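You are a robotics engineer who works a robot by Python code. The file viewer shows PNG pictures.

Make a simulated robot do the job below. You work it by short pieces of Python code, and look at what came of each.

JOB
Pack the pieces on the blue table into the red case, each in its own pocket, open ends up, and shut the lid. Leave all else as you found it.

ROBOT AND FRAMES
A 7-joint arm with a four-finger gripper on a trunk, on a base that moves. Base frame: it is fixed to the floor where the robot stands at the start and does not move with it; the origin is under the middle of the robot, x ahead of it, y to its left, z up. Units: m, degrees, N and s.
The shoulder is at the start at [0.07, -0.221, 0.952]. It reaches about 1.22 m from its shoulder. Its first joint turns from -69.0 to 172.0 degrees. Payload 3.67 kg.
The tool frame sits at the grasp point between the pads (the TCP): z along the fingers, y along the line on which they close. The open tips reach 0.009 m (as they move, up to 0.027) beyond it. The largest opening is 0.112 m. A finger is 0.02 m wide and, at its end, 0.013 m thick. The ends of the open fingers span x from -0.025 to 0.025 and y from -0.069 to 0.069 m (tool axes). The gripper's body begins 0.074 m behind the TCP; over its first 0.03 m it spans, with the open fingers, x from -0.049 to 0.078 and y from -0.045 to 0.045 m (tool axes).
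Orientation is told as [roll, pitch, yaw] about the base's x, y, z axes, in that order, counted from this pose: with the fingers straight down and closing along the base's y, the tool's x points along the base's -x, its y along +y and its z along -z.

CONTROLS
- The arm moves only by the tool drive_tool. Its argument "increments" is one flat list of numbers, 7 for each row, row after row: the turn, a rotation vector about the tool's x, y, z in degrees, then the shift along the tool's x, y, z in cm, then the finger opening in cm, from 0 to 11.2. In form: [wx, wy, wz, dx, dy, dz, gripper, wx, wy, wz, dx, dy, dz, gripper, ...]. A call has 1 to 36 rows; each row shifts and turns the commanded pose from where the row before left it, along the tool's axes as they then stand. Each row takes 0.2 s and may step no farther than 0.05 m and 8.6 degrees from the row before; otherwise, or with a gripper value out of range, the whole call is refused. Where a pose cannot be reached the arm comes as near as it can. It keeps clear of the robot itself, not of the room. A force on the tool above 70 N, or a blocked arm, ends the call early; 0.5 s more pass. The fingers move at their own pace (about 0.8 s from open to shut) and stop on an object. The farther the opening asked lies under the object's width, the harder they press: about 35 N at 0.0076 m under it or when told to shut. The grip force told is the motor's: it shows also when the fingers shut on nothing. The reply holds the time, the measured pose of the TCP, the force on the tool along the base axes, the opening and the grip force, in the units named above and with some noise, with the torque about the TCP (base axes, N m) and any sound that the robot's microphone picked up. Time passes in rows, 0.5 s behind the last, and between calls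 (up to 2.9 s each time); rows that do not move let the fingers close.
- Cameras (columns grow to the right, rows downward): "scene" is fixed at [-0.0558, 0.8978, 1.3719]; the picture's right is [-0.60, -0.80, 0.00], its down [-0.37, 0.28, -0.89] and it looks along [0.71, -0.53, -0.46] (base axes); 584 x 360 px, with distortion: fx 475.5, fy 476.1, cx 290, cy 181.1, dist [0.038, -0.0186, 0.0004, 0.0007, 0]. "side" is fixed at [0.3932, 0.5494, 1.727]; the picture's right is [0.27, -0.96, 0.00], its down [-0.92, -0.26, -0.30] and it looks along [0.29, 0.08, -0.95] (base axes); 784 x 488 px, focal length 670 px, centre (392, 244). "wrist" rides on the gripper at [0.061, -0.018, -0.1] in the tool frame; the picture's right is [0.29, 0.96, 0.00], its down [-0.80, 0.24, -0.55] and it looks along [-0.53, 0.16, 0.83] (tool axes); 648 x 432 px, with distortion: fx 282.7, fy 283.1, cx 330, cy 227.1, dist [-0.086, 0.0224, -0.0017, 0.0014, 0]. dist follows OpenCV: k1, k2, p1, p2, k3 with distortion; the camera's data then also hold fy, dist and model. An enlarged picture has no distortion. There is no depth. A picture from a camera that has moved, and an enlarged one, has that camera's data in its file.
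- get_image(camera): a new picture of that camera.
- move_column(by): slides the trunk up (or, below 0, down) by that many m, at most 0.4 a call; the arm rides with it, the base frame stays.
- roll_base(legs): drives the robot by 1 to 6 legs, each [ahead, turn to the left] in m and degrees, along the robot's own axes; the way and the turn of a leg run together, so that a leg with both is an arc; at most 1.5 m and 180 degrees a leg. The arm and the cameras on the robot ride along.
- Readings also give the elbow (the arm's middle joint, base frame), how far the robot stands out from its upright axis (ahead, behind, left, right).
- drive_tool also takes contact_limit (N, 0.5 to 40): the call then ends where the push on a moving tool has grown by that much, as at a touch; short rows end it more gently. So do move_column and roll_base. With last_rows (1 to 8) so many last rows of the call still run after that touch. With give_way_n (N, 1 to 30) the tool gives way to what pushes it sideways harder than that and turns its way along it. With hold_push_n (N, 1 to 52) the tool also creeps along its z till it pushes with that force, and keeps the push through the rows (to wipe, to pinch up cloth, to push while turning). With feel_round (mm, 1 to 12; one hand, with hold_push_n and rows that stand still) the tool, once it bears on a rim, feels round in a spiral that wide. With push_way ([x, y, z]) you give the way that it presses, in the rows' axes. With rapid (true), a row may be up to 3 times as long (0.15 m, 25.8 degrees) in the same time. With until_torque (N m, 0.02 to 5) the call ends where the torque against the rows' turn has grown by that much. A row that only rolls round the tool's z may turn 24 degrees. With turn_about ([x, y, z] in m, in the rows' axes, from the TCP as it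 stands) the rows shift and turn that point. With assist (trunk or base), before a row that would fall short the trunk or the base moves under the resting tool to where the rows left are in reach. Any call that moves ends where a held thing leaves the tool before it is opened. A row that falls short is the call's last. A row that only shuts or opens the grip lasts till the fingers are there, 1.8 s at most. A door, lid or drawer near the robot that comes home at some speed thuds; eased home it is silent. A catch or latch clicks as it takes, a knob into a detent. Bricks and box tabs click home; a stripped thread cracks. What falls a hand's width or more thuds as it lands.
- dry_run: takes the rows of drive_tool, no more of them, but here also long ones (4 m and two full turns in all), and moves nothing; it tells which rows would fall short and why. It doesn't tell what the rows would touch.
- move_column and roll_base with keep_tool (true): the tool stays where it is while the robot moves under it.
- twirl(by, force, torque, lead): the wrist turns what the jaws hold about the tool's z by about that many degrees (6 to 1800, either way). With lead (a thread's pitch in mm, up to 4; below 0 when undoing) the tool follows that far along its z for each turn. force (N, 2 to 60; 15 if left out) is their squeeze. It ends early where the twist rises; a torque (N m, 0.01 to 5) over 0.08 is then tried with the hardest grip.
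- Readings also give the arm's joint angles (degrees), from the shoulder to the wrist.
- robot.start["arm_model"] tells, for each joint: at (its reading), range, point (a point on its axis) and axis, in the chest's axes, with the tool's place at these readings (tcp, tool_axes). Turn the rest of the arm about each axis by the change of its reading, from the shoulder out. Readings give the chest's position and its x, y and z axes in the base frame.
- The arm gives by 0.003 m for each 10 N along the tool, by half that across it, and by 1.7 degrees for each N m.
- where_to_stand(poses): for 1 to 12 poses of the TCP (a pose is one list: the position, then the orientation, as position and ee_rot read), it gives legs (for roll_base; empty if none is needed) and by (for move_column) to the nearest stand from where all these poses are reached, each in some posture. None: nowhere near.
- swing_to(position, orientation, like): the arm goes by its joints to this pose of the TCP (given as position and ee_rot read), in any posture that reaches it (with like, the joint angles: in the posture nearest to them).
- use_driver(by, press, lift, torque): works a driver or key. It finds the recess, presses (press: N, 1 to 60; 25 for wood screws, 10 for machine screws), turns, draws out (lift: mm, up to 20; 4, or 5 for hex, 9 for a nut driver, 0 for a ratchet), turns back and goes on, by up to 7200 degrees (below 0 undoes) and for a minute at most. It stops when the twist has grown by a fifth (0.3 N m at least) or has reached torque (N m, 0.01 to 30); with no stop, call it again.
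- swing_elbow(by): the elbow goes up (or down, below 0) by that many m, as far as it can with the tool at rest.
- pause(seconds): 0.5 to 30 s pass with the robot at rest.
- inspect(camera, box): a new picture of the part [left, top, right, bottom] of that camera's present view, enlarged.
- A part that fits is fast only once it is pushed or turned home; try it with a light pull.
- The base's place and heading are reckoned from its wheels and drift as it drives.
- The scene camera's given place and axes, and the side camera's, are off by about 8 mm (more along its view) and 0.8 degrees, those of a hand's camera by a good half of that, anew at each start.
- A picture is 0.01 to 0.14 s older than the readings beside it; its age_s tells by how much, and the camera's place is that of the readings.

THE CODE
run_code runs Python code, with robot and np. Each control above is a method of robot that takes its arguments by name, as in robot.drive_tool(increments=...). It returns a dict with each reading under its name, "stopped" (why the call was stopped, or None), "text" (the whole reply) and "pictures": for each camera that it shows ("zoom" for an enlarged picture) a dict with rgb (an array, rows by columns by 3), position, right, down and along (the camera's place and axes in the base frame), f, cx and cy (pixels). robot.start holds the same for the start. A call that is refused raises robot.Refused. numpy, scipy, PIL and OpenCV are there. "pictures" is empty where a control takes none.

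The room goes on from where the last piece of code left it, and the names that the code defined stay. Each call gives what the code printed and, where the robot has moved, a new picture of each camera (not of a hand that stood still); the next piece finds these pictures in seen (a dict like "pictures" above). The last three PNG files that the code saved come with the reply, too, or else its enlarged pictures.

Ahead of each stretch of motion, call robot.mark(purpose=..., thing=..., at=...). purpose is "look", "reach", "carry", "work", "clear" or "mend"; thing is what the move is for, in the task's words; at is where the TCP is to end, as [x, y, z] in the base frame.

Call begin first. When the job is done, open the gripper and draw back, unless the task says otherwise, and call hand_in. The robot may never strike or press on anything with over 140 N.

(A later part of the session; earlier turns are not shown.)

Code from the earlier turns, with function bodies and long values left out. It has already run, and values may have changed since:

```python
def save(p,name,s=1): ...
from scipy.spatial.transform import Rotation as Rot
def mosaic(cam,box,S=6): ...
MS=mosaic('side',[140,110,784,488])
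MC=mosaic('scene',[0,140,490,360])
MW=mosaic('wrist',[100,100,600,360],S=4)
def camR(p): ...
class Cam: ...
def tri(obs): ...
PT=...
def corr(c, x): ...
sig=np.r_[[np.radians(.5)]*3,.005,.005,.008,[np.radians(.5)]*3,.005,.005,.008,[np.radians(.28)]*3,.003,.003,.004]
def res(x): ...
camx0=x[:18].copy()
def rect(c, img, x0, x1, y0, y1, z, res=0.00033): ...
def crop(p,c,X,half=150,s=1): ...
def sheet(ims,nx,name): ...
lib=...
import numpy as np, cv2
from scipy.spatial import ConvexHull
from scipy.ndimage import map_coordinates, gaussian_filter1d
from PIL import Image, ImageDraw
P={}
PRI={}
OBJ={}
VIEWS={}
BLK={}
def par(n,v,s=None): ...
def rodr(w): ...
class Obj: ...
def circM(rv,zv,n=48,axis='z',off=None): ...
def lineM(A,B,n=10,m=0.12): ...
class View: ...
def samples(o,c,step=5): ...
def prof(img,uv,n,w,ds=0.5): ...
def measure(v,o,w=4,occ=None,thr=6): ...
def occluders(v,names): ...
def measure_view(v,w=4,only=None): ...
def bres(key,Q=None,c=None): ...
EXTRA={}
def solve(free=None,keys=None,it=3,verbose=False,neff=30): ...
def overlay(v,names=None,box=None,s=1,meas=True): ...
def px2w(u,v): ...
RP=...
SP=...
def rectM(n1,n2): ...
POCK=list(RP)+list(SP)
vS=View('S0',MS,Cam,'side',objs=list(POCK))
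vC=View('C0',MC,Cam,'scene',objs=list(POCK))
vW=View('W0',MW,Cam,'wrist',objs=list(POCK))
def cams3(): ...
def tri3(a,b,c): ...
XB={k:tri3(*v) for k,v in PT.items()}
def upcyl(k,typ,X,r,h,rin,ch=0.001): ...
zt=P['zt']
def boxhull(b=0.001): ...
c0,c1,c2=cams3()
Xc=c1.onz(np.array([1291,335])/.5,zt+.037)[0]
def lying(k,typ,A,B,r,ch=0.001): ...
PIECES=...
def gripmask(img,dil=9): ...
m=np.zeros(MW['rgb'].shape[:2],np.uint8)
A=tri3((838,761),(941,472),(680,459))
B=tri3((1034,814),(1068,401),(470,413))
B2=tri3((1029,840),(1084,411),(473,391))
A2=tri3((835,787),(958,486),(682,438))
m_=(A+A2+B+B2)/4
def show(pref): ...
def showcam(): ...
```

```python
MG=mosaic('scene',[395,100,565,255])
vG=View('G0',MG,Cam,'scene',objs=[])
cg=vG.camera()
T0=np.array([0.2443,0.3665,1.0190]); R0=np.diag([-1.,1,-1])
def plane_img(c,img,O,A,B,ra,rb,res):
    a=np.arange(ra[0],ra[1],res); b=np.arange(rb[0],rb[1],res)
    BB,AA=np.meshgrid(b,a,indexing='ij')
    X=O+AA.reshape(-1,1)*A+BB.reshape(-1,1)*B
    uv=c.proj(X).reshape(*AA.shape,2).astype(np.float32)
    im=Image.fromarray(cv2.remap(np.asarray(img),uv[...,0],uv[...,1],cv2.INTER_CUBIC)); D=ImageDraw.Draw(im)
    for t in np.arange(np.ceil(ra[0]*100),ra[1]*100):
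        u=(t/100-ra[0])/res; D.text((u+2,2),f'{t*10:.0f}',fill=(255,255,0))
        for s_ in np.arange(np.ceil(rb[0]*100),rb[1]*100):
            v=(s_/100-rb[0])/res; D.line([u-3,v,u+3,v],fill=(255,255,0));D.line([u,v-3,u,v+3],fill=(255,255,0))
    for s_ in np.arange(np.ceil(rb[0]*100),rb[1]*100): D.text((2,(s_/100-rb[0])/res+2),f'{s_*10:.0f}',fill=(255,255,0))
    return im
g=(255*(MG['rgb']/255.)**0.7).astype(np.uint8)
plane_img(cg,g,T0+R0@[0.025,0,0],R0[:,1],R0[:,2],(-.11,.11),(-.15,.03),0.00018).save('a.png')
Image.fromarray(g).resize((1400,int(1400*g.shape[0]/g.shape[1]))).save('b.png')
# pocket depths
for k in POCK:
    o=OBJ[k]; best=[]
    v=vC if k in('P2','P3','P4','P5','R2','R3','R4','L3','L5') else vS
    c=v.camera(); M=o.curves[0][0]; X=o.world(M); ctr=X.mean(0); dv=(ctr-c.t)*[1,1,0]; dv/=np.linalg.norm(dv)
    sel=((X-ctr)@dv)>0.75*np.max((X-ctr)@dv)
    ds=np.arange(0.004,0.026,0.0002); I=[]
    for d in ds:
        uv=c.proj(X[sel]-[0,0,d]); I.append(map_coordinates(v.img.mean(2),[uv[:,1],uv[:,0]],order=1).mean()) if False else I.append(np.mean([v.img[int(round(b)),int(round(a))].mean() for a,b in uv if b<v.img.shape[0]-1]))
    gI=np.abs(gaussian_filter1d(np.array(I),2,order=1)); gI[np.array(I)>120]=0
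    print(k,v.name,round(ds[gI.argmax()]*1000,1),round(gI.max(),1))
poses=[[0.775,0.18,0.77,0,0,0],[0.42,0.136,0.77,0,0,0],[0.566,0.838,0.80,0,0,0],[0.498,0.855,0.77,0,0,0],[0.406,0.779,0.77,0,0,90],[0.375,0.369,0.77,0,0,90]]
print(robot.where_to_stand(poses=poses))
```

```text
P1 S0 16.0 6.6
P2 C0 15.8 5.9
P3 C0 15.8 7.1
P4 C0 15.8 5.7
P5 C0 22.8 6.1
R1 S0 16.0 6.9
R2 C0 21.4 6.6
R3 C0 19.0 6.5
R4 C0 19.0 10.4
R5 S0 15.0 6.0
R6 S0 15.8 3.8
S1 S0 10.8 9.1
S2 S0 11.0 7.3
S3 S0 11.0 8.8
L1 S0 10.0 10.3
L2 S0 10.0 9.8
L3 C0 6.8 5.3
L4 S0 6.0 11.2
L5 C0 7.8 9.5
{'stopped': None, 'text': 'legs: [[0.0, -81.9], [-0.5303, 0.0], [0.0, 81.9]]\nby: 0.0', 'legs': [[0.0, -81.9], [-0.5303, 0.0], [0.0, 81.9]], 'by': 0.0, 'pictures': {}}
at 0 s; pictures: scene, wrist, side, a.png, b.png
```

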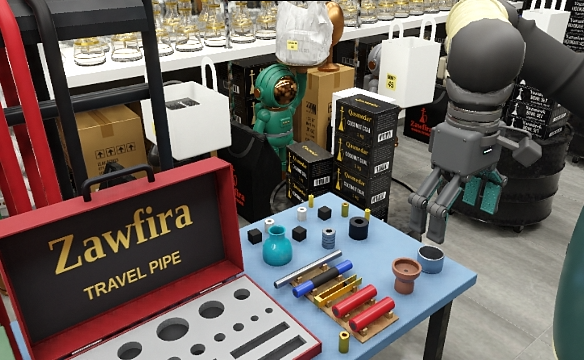

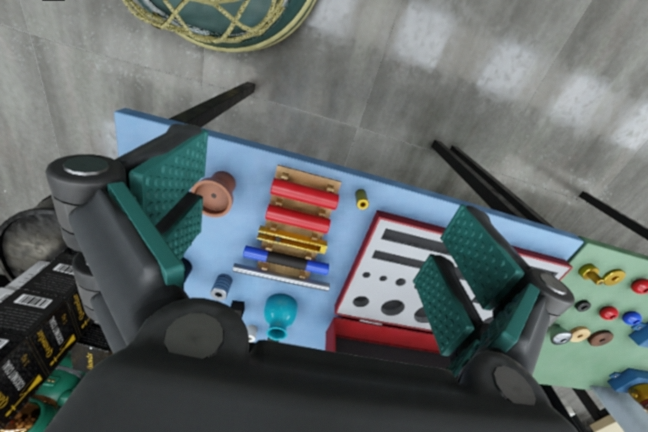

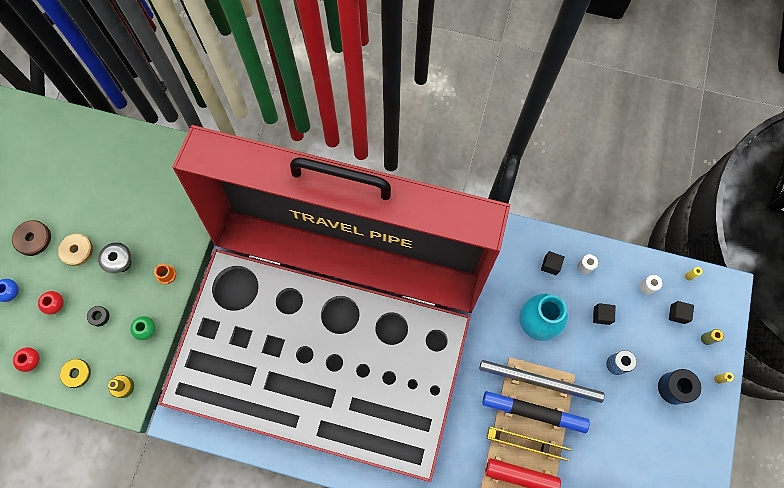

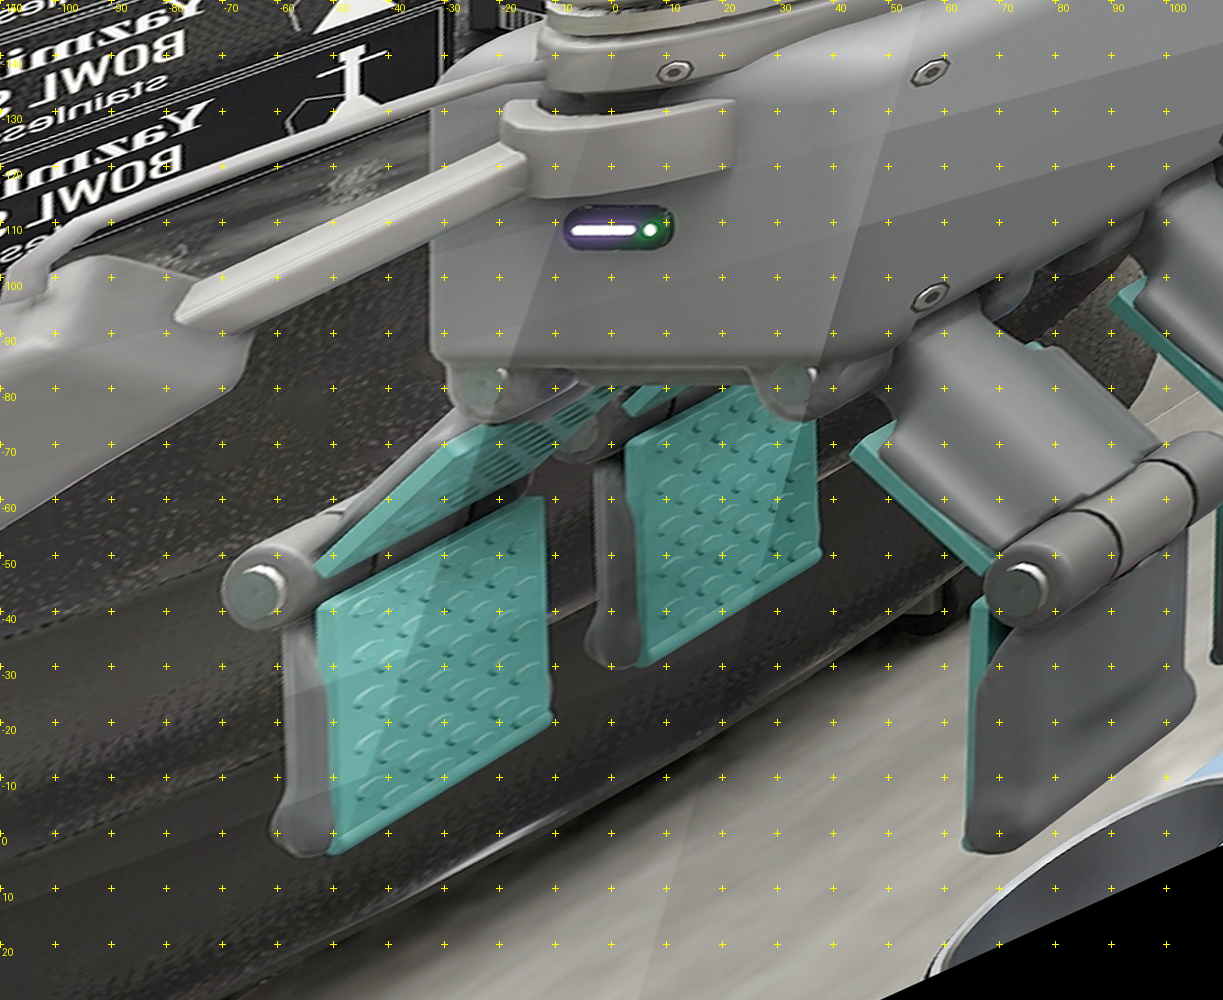

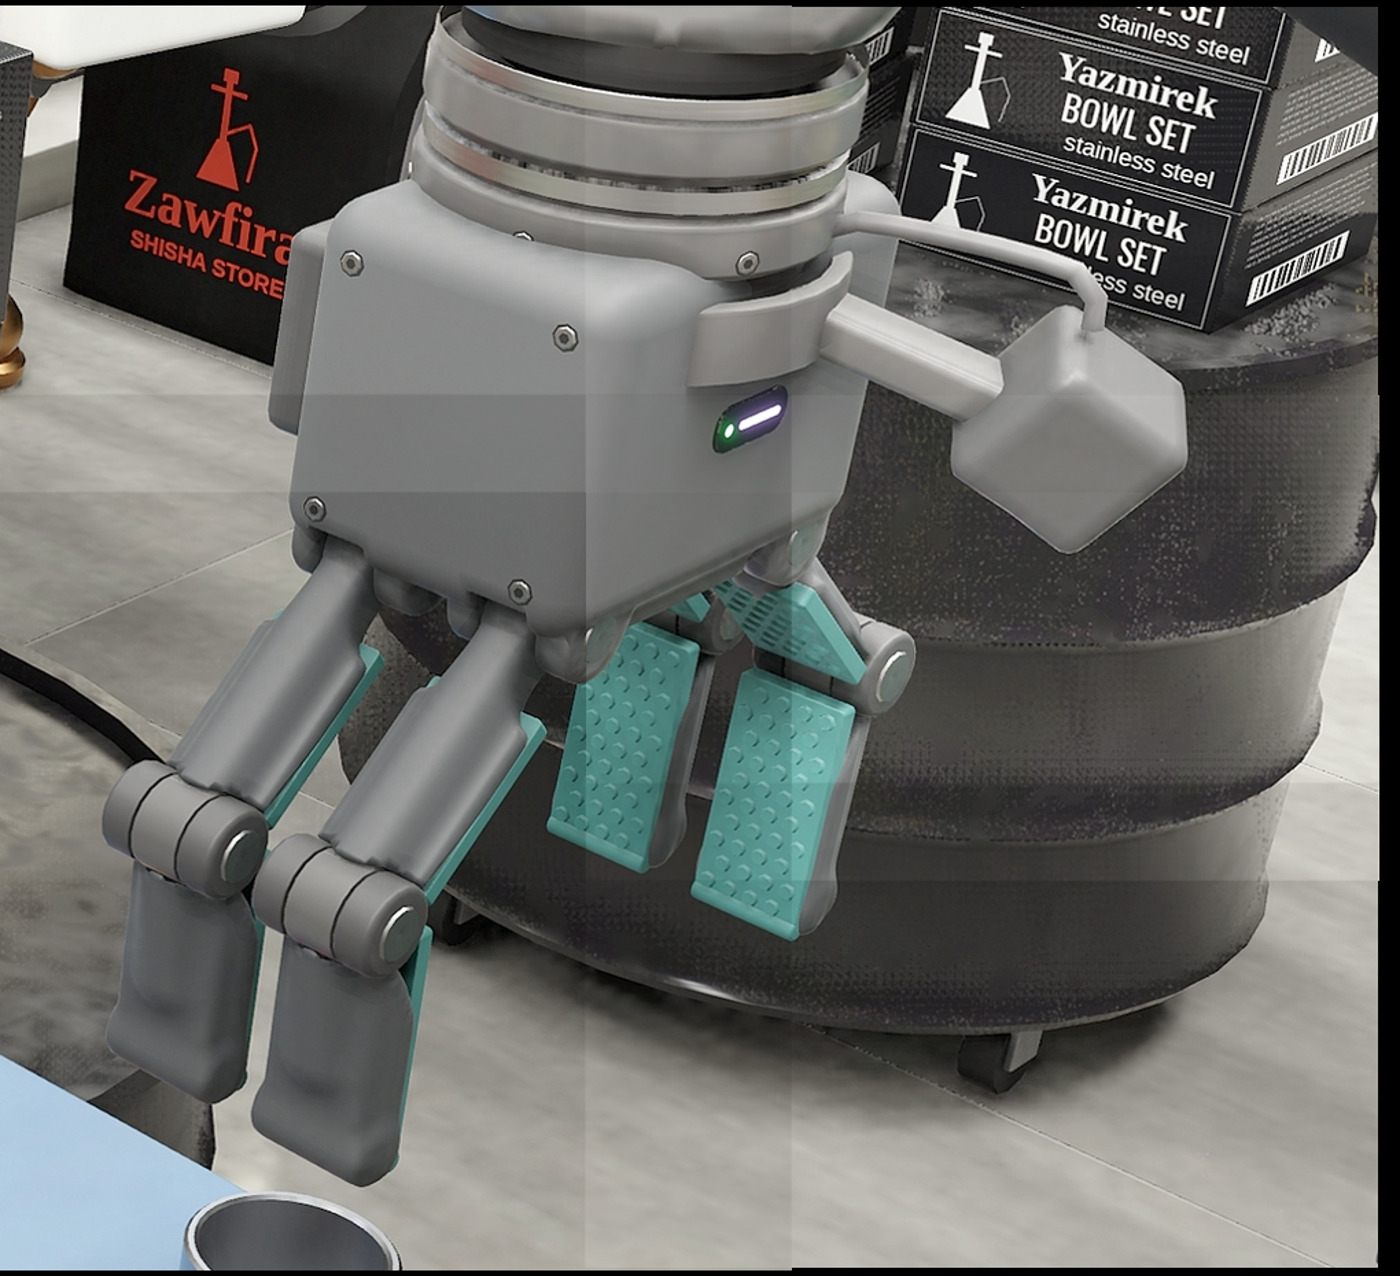

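```python
AM=robot.start['arm_model']; q0=np.radians(AM['at']); AP=np.array(AM['point']); AA=np.array(AM['axis']); AA/=np.linalg.norm(AA,axis=1,keepdims=True)
RNG=np.radians(AM['range']); TA=np.array(AM['tool_axes']).T
def fk(q):
    R=np.eye(3);t=np.zeros(3);pts=[];ax=[]
    for i in range(7):
        pts.append(R@AP[i]+t); ax.append(R@AA[i])
        Ri=rodr(AA[i]*(q[i]-q0[i])); t=t+R@(AP[i]-Ri@AP[i]); R=R@Ri
    return R@np.array(AM['tcp'])+t,R@TA,np.array(pts),np.array(ax)
RD=np.diag([-1.,1,-1])
def Rtool(yaw=0,pitch=0,roll=0): return Rot.from_euler('xyz',[roll,pitch,yaw],degrees=True).as_matrix()@RD
def ik(p,R,q,it=60,center=0.0):
    q=q.copy(); mid=RNG.mean(1); half=(RNG[:,1]-RNG[:,0])/2
    for k in range(it):
        t,Rt,pts,ax=fk(q); e=np.r_[p-t,0.3*Rot.from_matrix(R@Rt.T).as_rotvec()]
        J=np.r_[np.cross(ax,t-pts).T,0.3*ax.T]
        Jp=J.T@np.linalg.inv(J@J.T+1e-4*np.eye(6)); dq=Jp@e
        if center and k<it-6: u=(q-mid)/half; dq+=(np.eye(7)-np.linalg.pinv(J)@J)@(-center*u**3/half)
        dq*=min(1,0.3/(np.abs(dq).max()+1e-9)); q=np.clip(q+dq,RNG[:,0],RNG[:,1])
        if not center and np.linalg.norm(e)<1e-5: break
    return q,np.linalg.norm(e)
def tochest(st,p,R):
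    x,y,h,z=st; Rc=rodr([0,0,np.radians(h)]); return Rc.T@(np.array(p)-[x,y,z]),Rc.T@R,Rc
TEST=[('red2',[.375,.369,.77],-90),('b2',[.361,.454,.77],-90),('bowl',[.403,.243,.79],-90),('cup',[.42,.136,.77],-90),('y2',[.63,.115,.77],-90),('y1',[.775,.18,.77],-90),('c1',[.735,.388,.77],-90),('P5',[.57,.53,.78],-90),('P1',[.566,.838,.81],-90),('S1',[.498,.855,.77],-90),('L4',[.406,.779,.77],-90),('hand',[.68,.69,1.03],-90)]
for st in [(0,.40,0,1.05),(-.05,.45,0,1.05),(-.05,.45,0,1.2),(-.05,.35,20,1.1),(-.08,.3,45,1.1),(-.1,.15,70,1.15),(0,0,90,1.25)]:
    print(st); q=q0.copy()
    for n,p,yaw in TEST:
        pc,Rc_,Rc=tochest(st,p,Rtool(yaw)); q,e=ik(pc,Rc_,q,center=0.3)
        el=Rc@fk(q)[2][3]+[st[0],st[1],st[3]]
        print('  ',n,np.round(np.degrees(q)).astype(int),round(e,4),'margin',round(np.degrees(np.minimum(q-RNG[:,0],RNG[:,1]-q).min())),'elbow',el.round(2))
```

```text
(0, 0.4, 0, 1.05)
   red2 [114  27  58 144  85  61  24] 0.023 margin 0 elbow [ 0.52 -0.03  1.22]
   b2 [110  16  65 141  88  63  32] 0.0 margin 3 elbow [0.55 0.07 1.21]
   bowl [120  49  51 144  87  66   4] 0.055 margin 0 elbow [ 0.39 -0.2   1.21]
   cup [118  70  49 144  83  74 -15] 0.031 margin 0 elbow [ 0.26 -0.3   1.13]
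   y2 [115  57  52 120  94  69 -33] 0.0 margin 24 elbow [ 0.36 -0.24  1.16]
   y1 [109  42  56  99 102  68 -39] 0.0 margin 45 elbow [ 0.46 -0.14  1.16]
   c1 [106  25  62 100 102  68 -21] 0.0 margin 44 elbow [ 0.54 -0.02  1.17]
   P5 [106  14  67 113  98  67   4] 0.0 margin 31 elbow [0.57 0.08 1.18]
   P1 [ 98 -17  79  78 101  79   3] 0.0 margin 6 elbow [0.55 0.36 1.12]
   S1 [ 95 -19  79  82  97  78  10] 0.0 margin 4 elbow [0.55 0.39 1.09]
   L4 [ 98 -14  78 101  95  75  24] 0.0 margin 9 elbow [0.56 0.34 1.11]
   hand [115  -2  81  78 117  86 -13] 0.0 margin 21 elbow [0.54 0.23 1.27]
(-0.05, 0.45, 0, 1.05)
   red2 [115  36  55 143  87  62  12] 0.0 margin 1 elbow [ 0.43 -0.05  1.22]
   b2 [112  24  61 140  89  62  21] 0.0 margin 4 elbow [0.48 0.05 1.22]
   bowl [120  57  50 143  89  69  -9] 0.0 margin 1 elbow [ 0.3  -0.19  1.18]
   cup [116  75  52 140  85  77 -27] 0.0 margin 4 elbow [ 0.18 -0.27  1.1 ]
   y2 [114  58  53 112  96  70 -42] 0.0 margin 32 elbow [ 0.3  -0.2   1.15]
   y1 [107  42  57  90 103  70 -48] 0.0 margin 45 elbow [ 0.41 -0.1   1.15]
   c1 [105  28  62  94 103  69 -30] 0.0 margin 46 elbow [0.48 0.01 1.16]
   P5 [107  19  65 111  99  67  -4] 0.0 margin 33 elbow [0.5  0.09 1.18]
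   P1 [ 99 -12  78  79 102  78  -2] 0.0 margin 11 elbow [0.52 0.37 1.12]
   S1 [ 96 -14  77  84  98  77   6] 0.0 margin 9 elbow [0.51 0.39 1.1 ]
   L4 [100  -8  76 104  96  73  19] 0.0 margin 15 elbow [0.52 0.33 1.13]
   hand [115   2  79  77 117  86 -19] 0.0 margin 25 elbow [0.49 0.25 1.26]
(-0.05, 0.45, 0, 1.2)
   red2 [102  30  44 137  66  56  20] 0.0 margin 7 elbow [ 0.48 -0.01  1.27]
   b2 [ 98  20  51 134  69  59  27] 0.0 margin 10 elbow [0.52 0.08 1.25]
   bowl [112  47  35 138  69  53   1] 0.0 margin 6 elbow [ 0.38 -0.13  1.31]
   cup [114  62  30 134  70  55 -18] 0.0 margin 10 elbow [ 0.27 -0.22  1.28]
   y2 [105  52  44 107  90  55 -39] 0.0 margin 37 elbow [ 0.35 -0.17  1.26]
   y1 [ 96  39  56  85  98  60 -47] 0.0 margin 55 elbow [ 0.44 -0.08  1.22]
   c1 [ 95  25  59  90  95  61 -28] 0.0 margin 48 elbow [0.5  0.03 1.22]
   P5 [ 96  17  60 106  87  61  -1] 0.0 margin 38 elbow [0.53 0.11 1.23]
   P1 [ 86 -13  74  76  90  75  -1] 0.0 margin 10 elbow [0.52 0.38 1.16]
   S1 [ 82 -14  74  80  85  75   6] 0.0 margin 9 elbow [0.51 0.39 1.12]
   L4 [84 -8 71 99 81 73 20] 0.0 margin 15 elbow [0.53 0.34 1.14]
   hand [106   2  75  81 108  79 -15] 0.0 margin 25 elbow [0.52 0.24 1.33]
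(-0.05, 0.35, 20, 1.1)
   red2 [113  40  46 144  76  60  33] 0.022 margin 0 elbow [0.57 0.   1.24]
   b2 [110  28  53 140  81  59  39] 0.0 margin 4 elbow [0.59 0.11 1.24]
   bowl [119  68  41 144  77  70  10] 0.0664 margin 0 elbow [ 0.45 -0.21  1.18]
   cup [101  92  59 144  73  80 -12] 0.044 margin 0 elbow [ 0.28 -0.32  1.08]
   y2 [107  81  58 122  84  76 -29] 0.0 margin 22 elbow [ 0.37 -0.27  1.11]
   y1 [108  63  54 101  95  69 -35] 0.0 margin 43 elbow [ 0.49 -0.17  1.16]
   c1 [107  43  54 102  98  64 -17] 0.0 margin 42 elbow [ 0.57 -0.02  1.19]
   P5 [107  30  57 114  95  63   8] 0.0 margin 30 elbow [0.59 0.1  1.22]
   P1 [ 97   0  73  78 101  75   5] 0.0 margin 23 elbow [0.57 0.37 1.15]
   S1 [94 -2 73 81 97 73 12] 0.0 margin 21 elbow [0.56 0.4  1.12]
   L4 [ 97   2  71 100  94  70  26] 0.0 margin 25 elbow [0.57 0.36 1.15]
   hand [114  16  72  82 115  83  -9] 0.0 margin 32 elbow [0.57 0.22 1.3 ]
(-0.08, 0.3, 45, 1.1)
   red2 [112  74  45 144  72  74  32] 0.0787 margin 0 elbow [ 0.59 -0.04  1.14]
   b2 [115  54  44 144  76  64  44] 0.0182 margin 0 elbow [0.63 0.12 1.21]
   bowl [ 86 105  75 144  73  81   6] 0.1148 margin 0 elbow [ 0.42 -0.24  1.1 ]
   cup [ 64 121  85 144  72  66 -11] 0.0895 margin 0 elbow [ 0.3  -0.29  1.2 ]
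   y2 [ 76 111  86 126  84  73 -30] 0.0 margin 18 elbow [ 0.37 -0.27  1.14]
   y1 [ 93  96  75 106  86  78 -34] 0.0 margin 37 elbow [ 0.48 -0.19  1.09]
   c1 [105  76  59 108  89  74 -14] 0.0 margin 36 elbow [ 0.59 -0.05  1.12]
   P5 [111  59  52 120  90  67  12] 0.0 margin 24 elbow [0.63 0.09 1.19]
   P1 [103  26  63  86 104  70   9] 0.0 margin 45 elbow [0.6  0.38 1.19]
   S1 [100  23  63  89 101  67  17] 0.0 margin 46 elbow [0.59 0.42 1.17]
   L4 [104  25  60 106  96  64  31] 0.0 margin 38 elbow [0.6  0.39 1.2 ]
   hand [121  42  61  90 113  83  -4] 0.0 margin 32 elbow [0.61 0.22 1.29]
(-0.1, 0.15, 70, 1.15)
   red2 [ 99  91  53 144  67  75  38] 0.0148 margin 0 elbow [ 0.63 -0.02  1.13]
   b2 [105  76  49 139  71  70  45] 0.0 margin 5 elbow [0.65 0.11 1.17]
   bowl [ 71 113  77 144  66  69  22] 0.0847 margin 0 elbow [ 0.54 -0.19  1.2 ]
   cup [ 46 126  81 144  58  47  15] 0.0811 margin 0 elbow [ 0.48 -0.2   1.33]
   y2 [ 53 125  85 126  86  49 -19] 0.0 margin 18 elbow [ 0.48 -0.22  1.31]
   y1 [ 71 113  83 106  91  64 -28] 0.0 margin 34 elbow [ 0.54 -0.18  1.2 ]
   c1 [ 89  96  72 104  85  72 -11] 0.0 margin 40 elbow [ 0.62 -0.05  1.14]
   P5 [102  80  59 114  84  72  15] 0.0 margin 30 elbow [0.65 0.08 1.16]
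   P1 [100  45  59  77 103  69   7] 0.0 margin 46 elbow [0.59 0.39 1.2 ]
   S1 [ 97  41  59  79 102  65  14] 0.0 margin 50 elbow [0.57 0.42 1.18]
   L4 [103  44  54  98  96  62  30] 0.0 margin 46 elbow [0.58 0.39 1.22]
   hand [122  62  56  86 105  86  -1] 0.0 margin 29 elbow [0.63 0.21 1.27]
(0, 0, 90, 1.25)
   red2 [101  82  35 139  55  62  65] 0.0 margin 5 elbow [0.73 0.16 1.24]
   b2 [101  72  39 131  64  58  65] 0.0 margin 13 elbow [0.71 0.25 1.26]
   bowl [ 78 103  52 144  46  64  56] 0.051 margin 0 elbow [ 0.74 -0.02  1.25]
   cup [ 55 110  56 144  29  52  60] 0.0758 margin 0 elbow [ 0.72 -0.06  1.32]
   y2 [ 35 120  75 131  58  26  27] 0.0 margin 13 elbow [ 0.69 -0.07  1.43]
   y1 [ 47 117  77 112  91  35  -8] 0.0 margin 30 elbow [ 0.7  -0.09  1.38]
   c1 [ 72 103  73 107  83  56   5] 0.0 margin 37 elbow [ 0.74 -0.01  1.26]
   P5 [ 90  86  60 111  78  62  28] 0.0 margin 33 elbow [0.74 0.14 1.23]
   P1 [ 91  53  61  68 102  64  12] 0.0 margin 51 elbow [0.62 0.41 1.24]
   S1 [ 88  48  61  68 101  61  17] 0.0 margin 54 elbow [0.59 0.44 1.22]
   L4 [93 51 54 87 95 57 34] 0.0 margin 57 elbow [0.6  0.42 1.25]
   hand [115  77  60  88  96  84   9] 0.0 margin 31 elbow [0.72 0.21 1.3 ]
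at 0 s; pictures: none, as the robot has not moved
```

```python
for st in [(-.08,.48,0,1.2),(-.10,.48,5,1.2),(-.10,.52,0,1.2),(-.12,.45,10,1.2),(-.10,.48,5,1.13)]:
    q=q0.copy(); out=[]
    for n,p,yaw in TEST:
        pc,Rc_,Rc=tochest(st,p,Rtool(yaw)); q,e=ik(pc,Rc_,q,center=0.3)
        out.append((n,round(np.degrees(np.minimum(q-RNG[:,0],RNG[:,1]-q).min())),int(np.degrees(q[3]))))
    print(st,out)
c0,c1,c2=cams3()
LP={'lidTR_front':((863,337),(697,75),None),'lidTR_back':((888,228),(645,50),None),'lidBR':((795,487),(732,392),(703,653)),
'handR_base':((589,207),(455,120),None),'handL_base':((374,153),(266,178),None),'hingeR_r':((706,467),(666,428),(782,664)),'hingeR_l':((631,449),(602,457),(848,676)),'hingeL_r':((336,370),(309,595),None),'hingeL_l':((263,352),(223,635),None),'handR_corner':((590,172),(444,82),None),'handL_corner':((376,125),(264,127),None),'caseNR':PT['caseNR']}
for k,v in LP.items(): print(k,tri3(*v))
gS=MS['rgb']
plane_img(c1,MC['rgb'],np.array([0,0.487,0]),np.array([1.,0,0]),np.array([0,0,-1.]),(.35,.76),(-1.04,-.70),0.0003).save('a.png')
```

```text
(-0.08, 0.48, 0, 1.2) [('red2', 9, 135), ('b2', 11, 132), ('bowl', 9, 134), ('cup', 14, 129), ('y2', 42, 101), ('y1', 53, 79), ('c1', 50, 85), ('P5', 39, 104), ('P1', 13, 75), ('S1', 12, 80), ('L4', 18, 100), ('hand', 27, 79)]
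(-0.1, 0.48, 5, 1.2) [('red2', 9, 135), ('b2', 11, 133), ('bowl', 9, 134), ('cup', 15, 129), ('y2', 43, 101), ('y1', 53, 79), ('c1', 54, 85), ('P5', 39, 104), ('P1', 19, 76), ('S1', 17, 81), ('L4', 23, 100), ('hand', 33, 80)]
(-0.1, 0.52, 0, 1.2) [('red2', 10, 133), ('b2', 11, 132), ('bowl', 12, 131), ('cup', 18, 125), ('y2', 47, 97), ('y1', 52, 74), ('c1', 52, 82), ('P5', 40, 104), ('P1', 17, 78), ('S1', 16, 83), ('L4', 22, 102), ('hand', 31, 80)]
(-0.12, 0.45, 10, 1.2) [('red2', 10, 134), ('b2', 12, 131), ('bowl', 10, 134), ('cup', 14, 129), ('y2', 42, 101), ('y1', 53, 79), ('c1', 54, 84), ('P5', 41, 103), ('P1', 21, 73), ('S1', 19, 78), ('L4', 26, 98), ('hand', 35, 77)]
(-0.1, 0.48, 5, 1.13) [('red2', 5, 138), ('b2', 7, 136), ('bowl', 6, 137), ('cup', 11, 132), ('y2', 40, 104), ('y1', 49, 82), ('c1', 50, 88), ('P5', 37, 107), ('P1', 19, 78), ('S1', 18, 84), ('L4', 24, 103), ('hand', 33, 78)]
lidTR_front [0.6469 0.4902 0.9842]
lidTR_back [0.7071 0.4917 0.9803]
lidBR [0.622  0.4914 0.7501]
handR_base [0.6762 0.6361 0.9868]
handL_base [0.675  0.746  0.9867]
hingeR_r [0.6194 0.5466 0.7484]
hingeR_l [0.6183 0.5945 0.749 ]
hingeL_r [0.618  0.7859 0.7479]
hingeL_l [0.6168 0.8339 0.7486]
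handR_corner [0.6846 0.6371 1.0089]
handL_corner [0.6778 0.7413 1.0156]
caseNR [0.3793 0.4897 0.7471]
at 0 s; pictures: a.png
```

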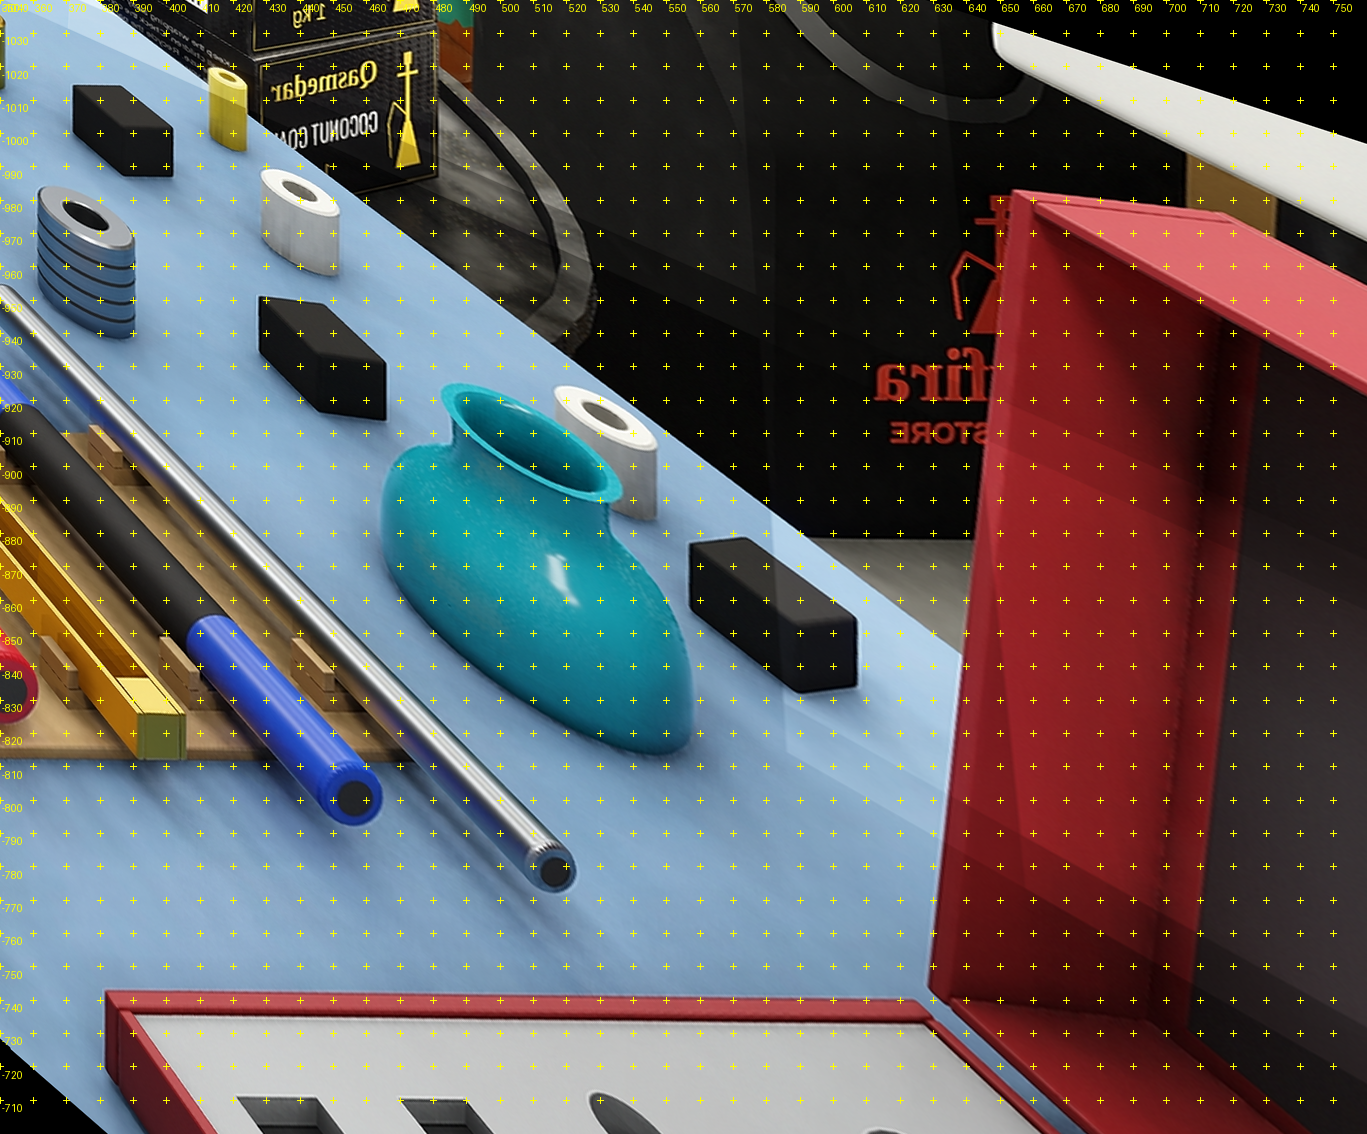

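```python
LOG=[]
def brief(r):
    LOG.append({k:v for k,v in r.items() if k!='pictures'})
    print('t',r['time'],'pos',r['position'],'rot',r['ee_rot'],'F',r['contact_force'],'M',r.get('moment'),'w',r['width'],'gf',r['gripper_force'],'stopped',r['stopped'])
robot.mark(purpose='reach',thing='stand in reach of the pieces and the red case',at=[0.111,0.887,1.24])
r=robot.move_column(by=0.22); print(r['text']); brief(r)
MW1=mosaic('wrist',[150,100,600,330],S=4)
r=robot.roll_base(legs=[[0,-78.7],[-0.51,0],[0,83.7]]); print(r['text']); brief(r)
```

```text
time: 3.3
position: [0.2432, 0.3671, 1.2379]
ee_rot: [0.0, 0.0, 0.0]
contact_force: [0.4, -0.1, -0.1]
moment: [-0.01, 0.0, -0.03]
width: 0.1121
gripper_force: 0.1
joint angles: [119.4, -16.1, 109.1, 103.3, 119.7, 92.6, -55.1]
elbow: [0.4887, -0.0435, 1.42]
trunk travel left (down, up): [-0.62, 0.22]
robot x, y, heading: [-0.0024, -0.0004, -0.2]
stands out: [0.588, 0.28, 0.445, 0.304]
chest position: [0.0007, 0.0009, 1.171]
chest axes: [[1.0, 0.0, -0.0003], [0.0, 1.0, 0.0], [0.0003, 0.0, 1.0]]
t 3.3 pos [0.2432, 0.3671, 1.2379] rot [0.0, 0.0, 0.0] F [0.4, -0.1, -0.1] M [-0.01, 0.0, -0.03] w 0.1121 gf 0.1 stopped None
time: 13.2
position: [0.115, 0.8956, 1.239]
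ee_rot: [0.0, 0.0, 4.3]
contact_force: [-0.9, -0.1, -0.4]
moment: [0.05, 0.04, 0.01]
width: 0.1121
gripper_force: 0.0
joint angles: [119.4, -16.1, 109.2, 103.3, 119.7, 92.6, -55.1]
elbow: [0.3938, 0.5024, 1.4224]
trunk travel left (down, up): [-0.618, 0.222]
robot x, y, heading: [-0.1011, 0.5144, 4.5]
stands out: [0.588, 0.28, 0.444, 0.305]
chest position: [-0.1008, 0.5125, 1.1704]
chest axes: [[0.9972, 0.0747, -0.0002], [-0.0747, 0.9972, 0.0003], [0.0002, -0.0003, 1.0]]
t 13.2 pos [0.115, 0.8956, 1.239] rot [0.0, 0.0, 4.3] F [-0.9, -0.1, -0.4] M [0.05, 0.04, 0.01] w 0.1121 gf 0.0 stopped None
at 13 s; pictures: scene, wrist, side, 101_zoom.png, 102_zoom.png, 103_zoom.png
```

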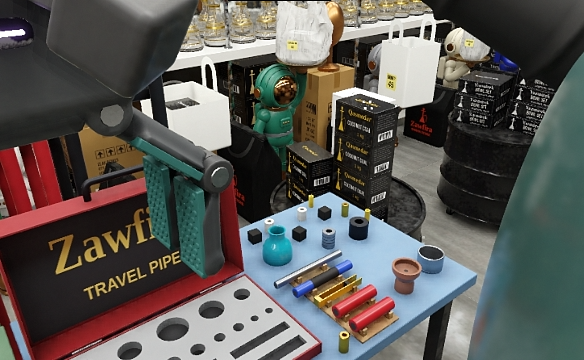

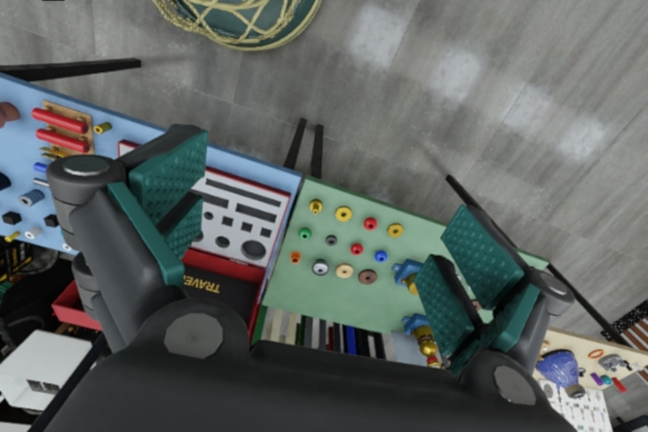

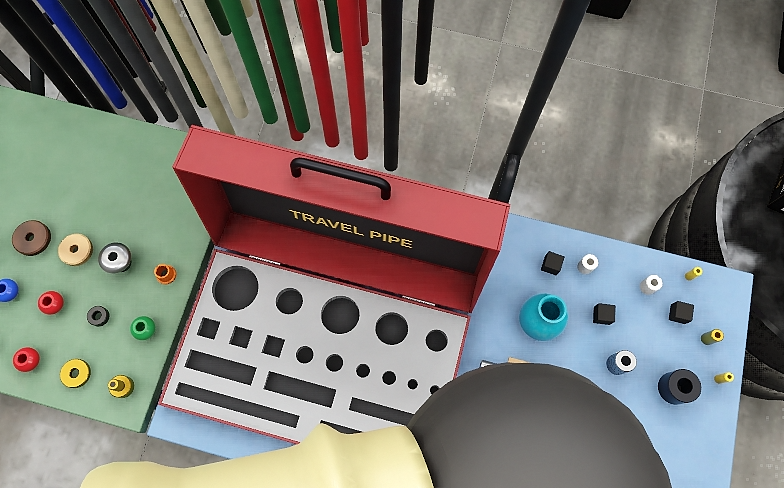

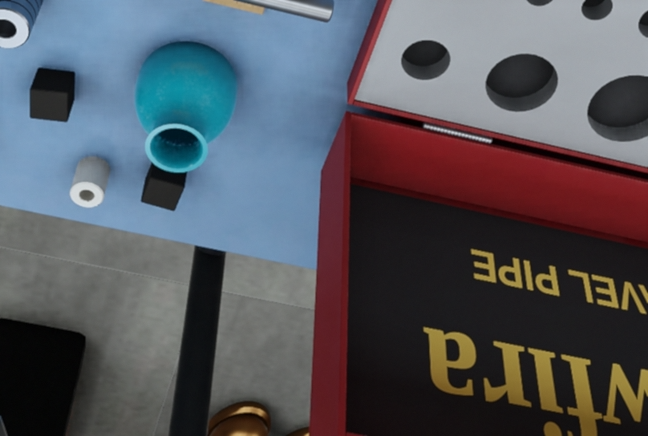

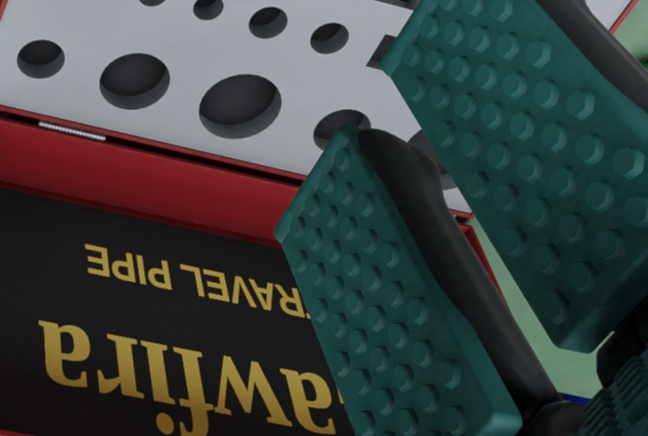

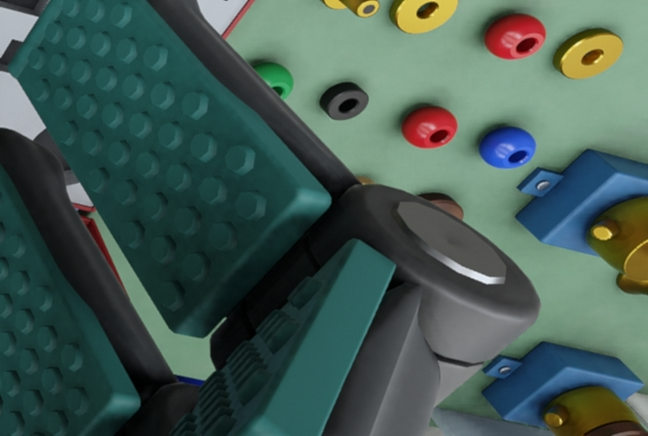

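```python
for p in (MW,MW1,seen['wrist']): print({k:v for k,v in p.items() if k in('position','right','down','along')})
p=robot.get_image(camera='wrist'); print(p['text'][:300]); print({k:v for k,v in p['pictures']['wrist'].items() if k in('position','right','down','along')})
MW2=mosaic('wrist',[0,90,330,290],S=4)
def addwrist(name,M,objs,mask=None,sp=0.0003,sr=0.03,planar=None):
    for i in range(3): par(f'{name}.{i}',0,np.radians(sr)); par(f'{name}.{i+3}',0,sp)
    v=View(name,M,Cam,'wrist',own=name,objs=list(objs),mask=gripmask(M['rgb']) if mask is None else mask)
    return v
v1=addwrist('W1',MW1,POCK+PIECES); v2=addwrist('W2',MW2,POCK+PIECES)
overlay(v1,meas=False,s=.85).save('a.png'); overlay(v2,meas=False,s=1.1).save('b.png')
Image.fromarray(v2.img*v2.mask[...,None]).save('c.png')
```

```text
{'position': array([0.1836, 0.3482, 1.1196]), 'right': array([-0.2879,  0.9577, -0.0006]), 'down': array([0.7976, 0.2401, 0.5534]), 'along': array([ 0.5301,  0.1588, -0.8329])}
{'position': array([0.1834, 0.3476, 1.3372]), 'right': array([-0.2875,  0.9578,  0.0004]), 'down': array([0.7987, 0.2395, 0.5521]), 'along': array([ 0.5287,  0.159 , -0.8339])}
{'position': array([0.0552, 0.8714, 1.3404]), 'right': array([-0.3586,  0.9334, -0.0007]), 'down': array([0.7773, 0.299 , 0.5534]), 'along': array([ 0.5169,  0.198 , -0.8329])}
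taken
{'position': array([0.0552, 0.8714, 1.3404]), 'right': array([-0.3586,  0.9334, -0.0007]), 'down': array([0.7773, 0.299 , 0.5534]), 'along': array([ 0.5169,  0.198 , -0.8329])}
at 13 s; pictures: a.png, b.png, c.png
```

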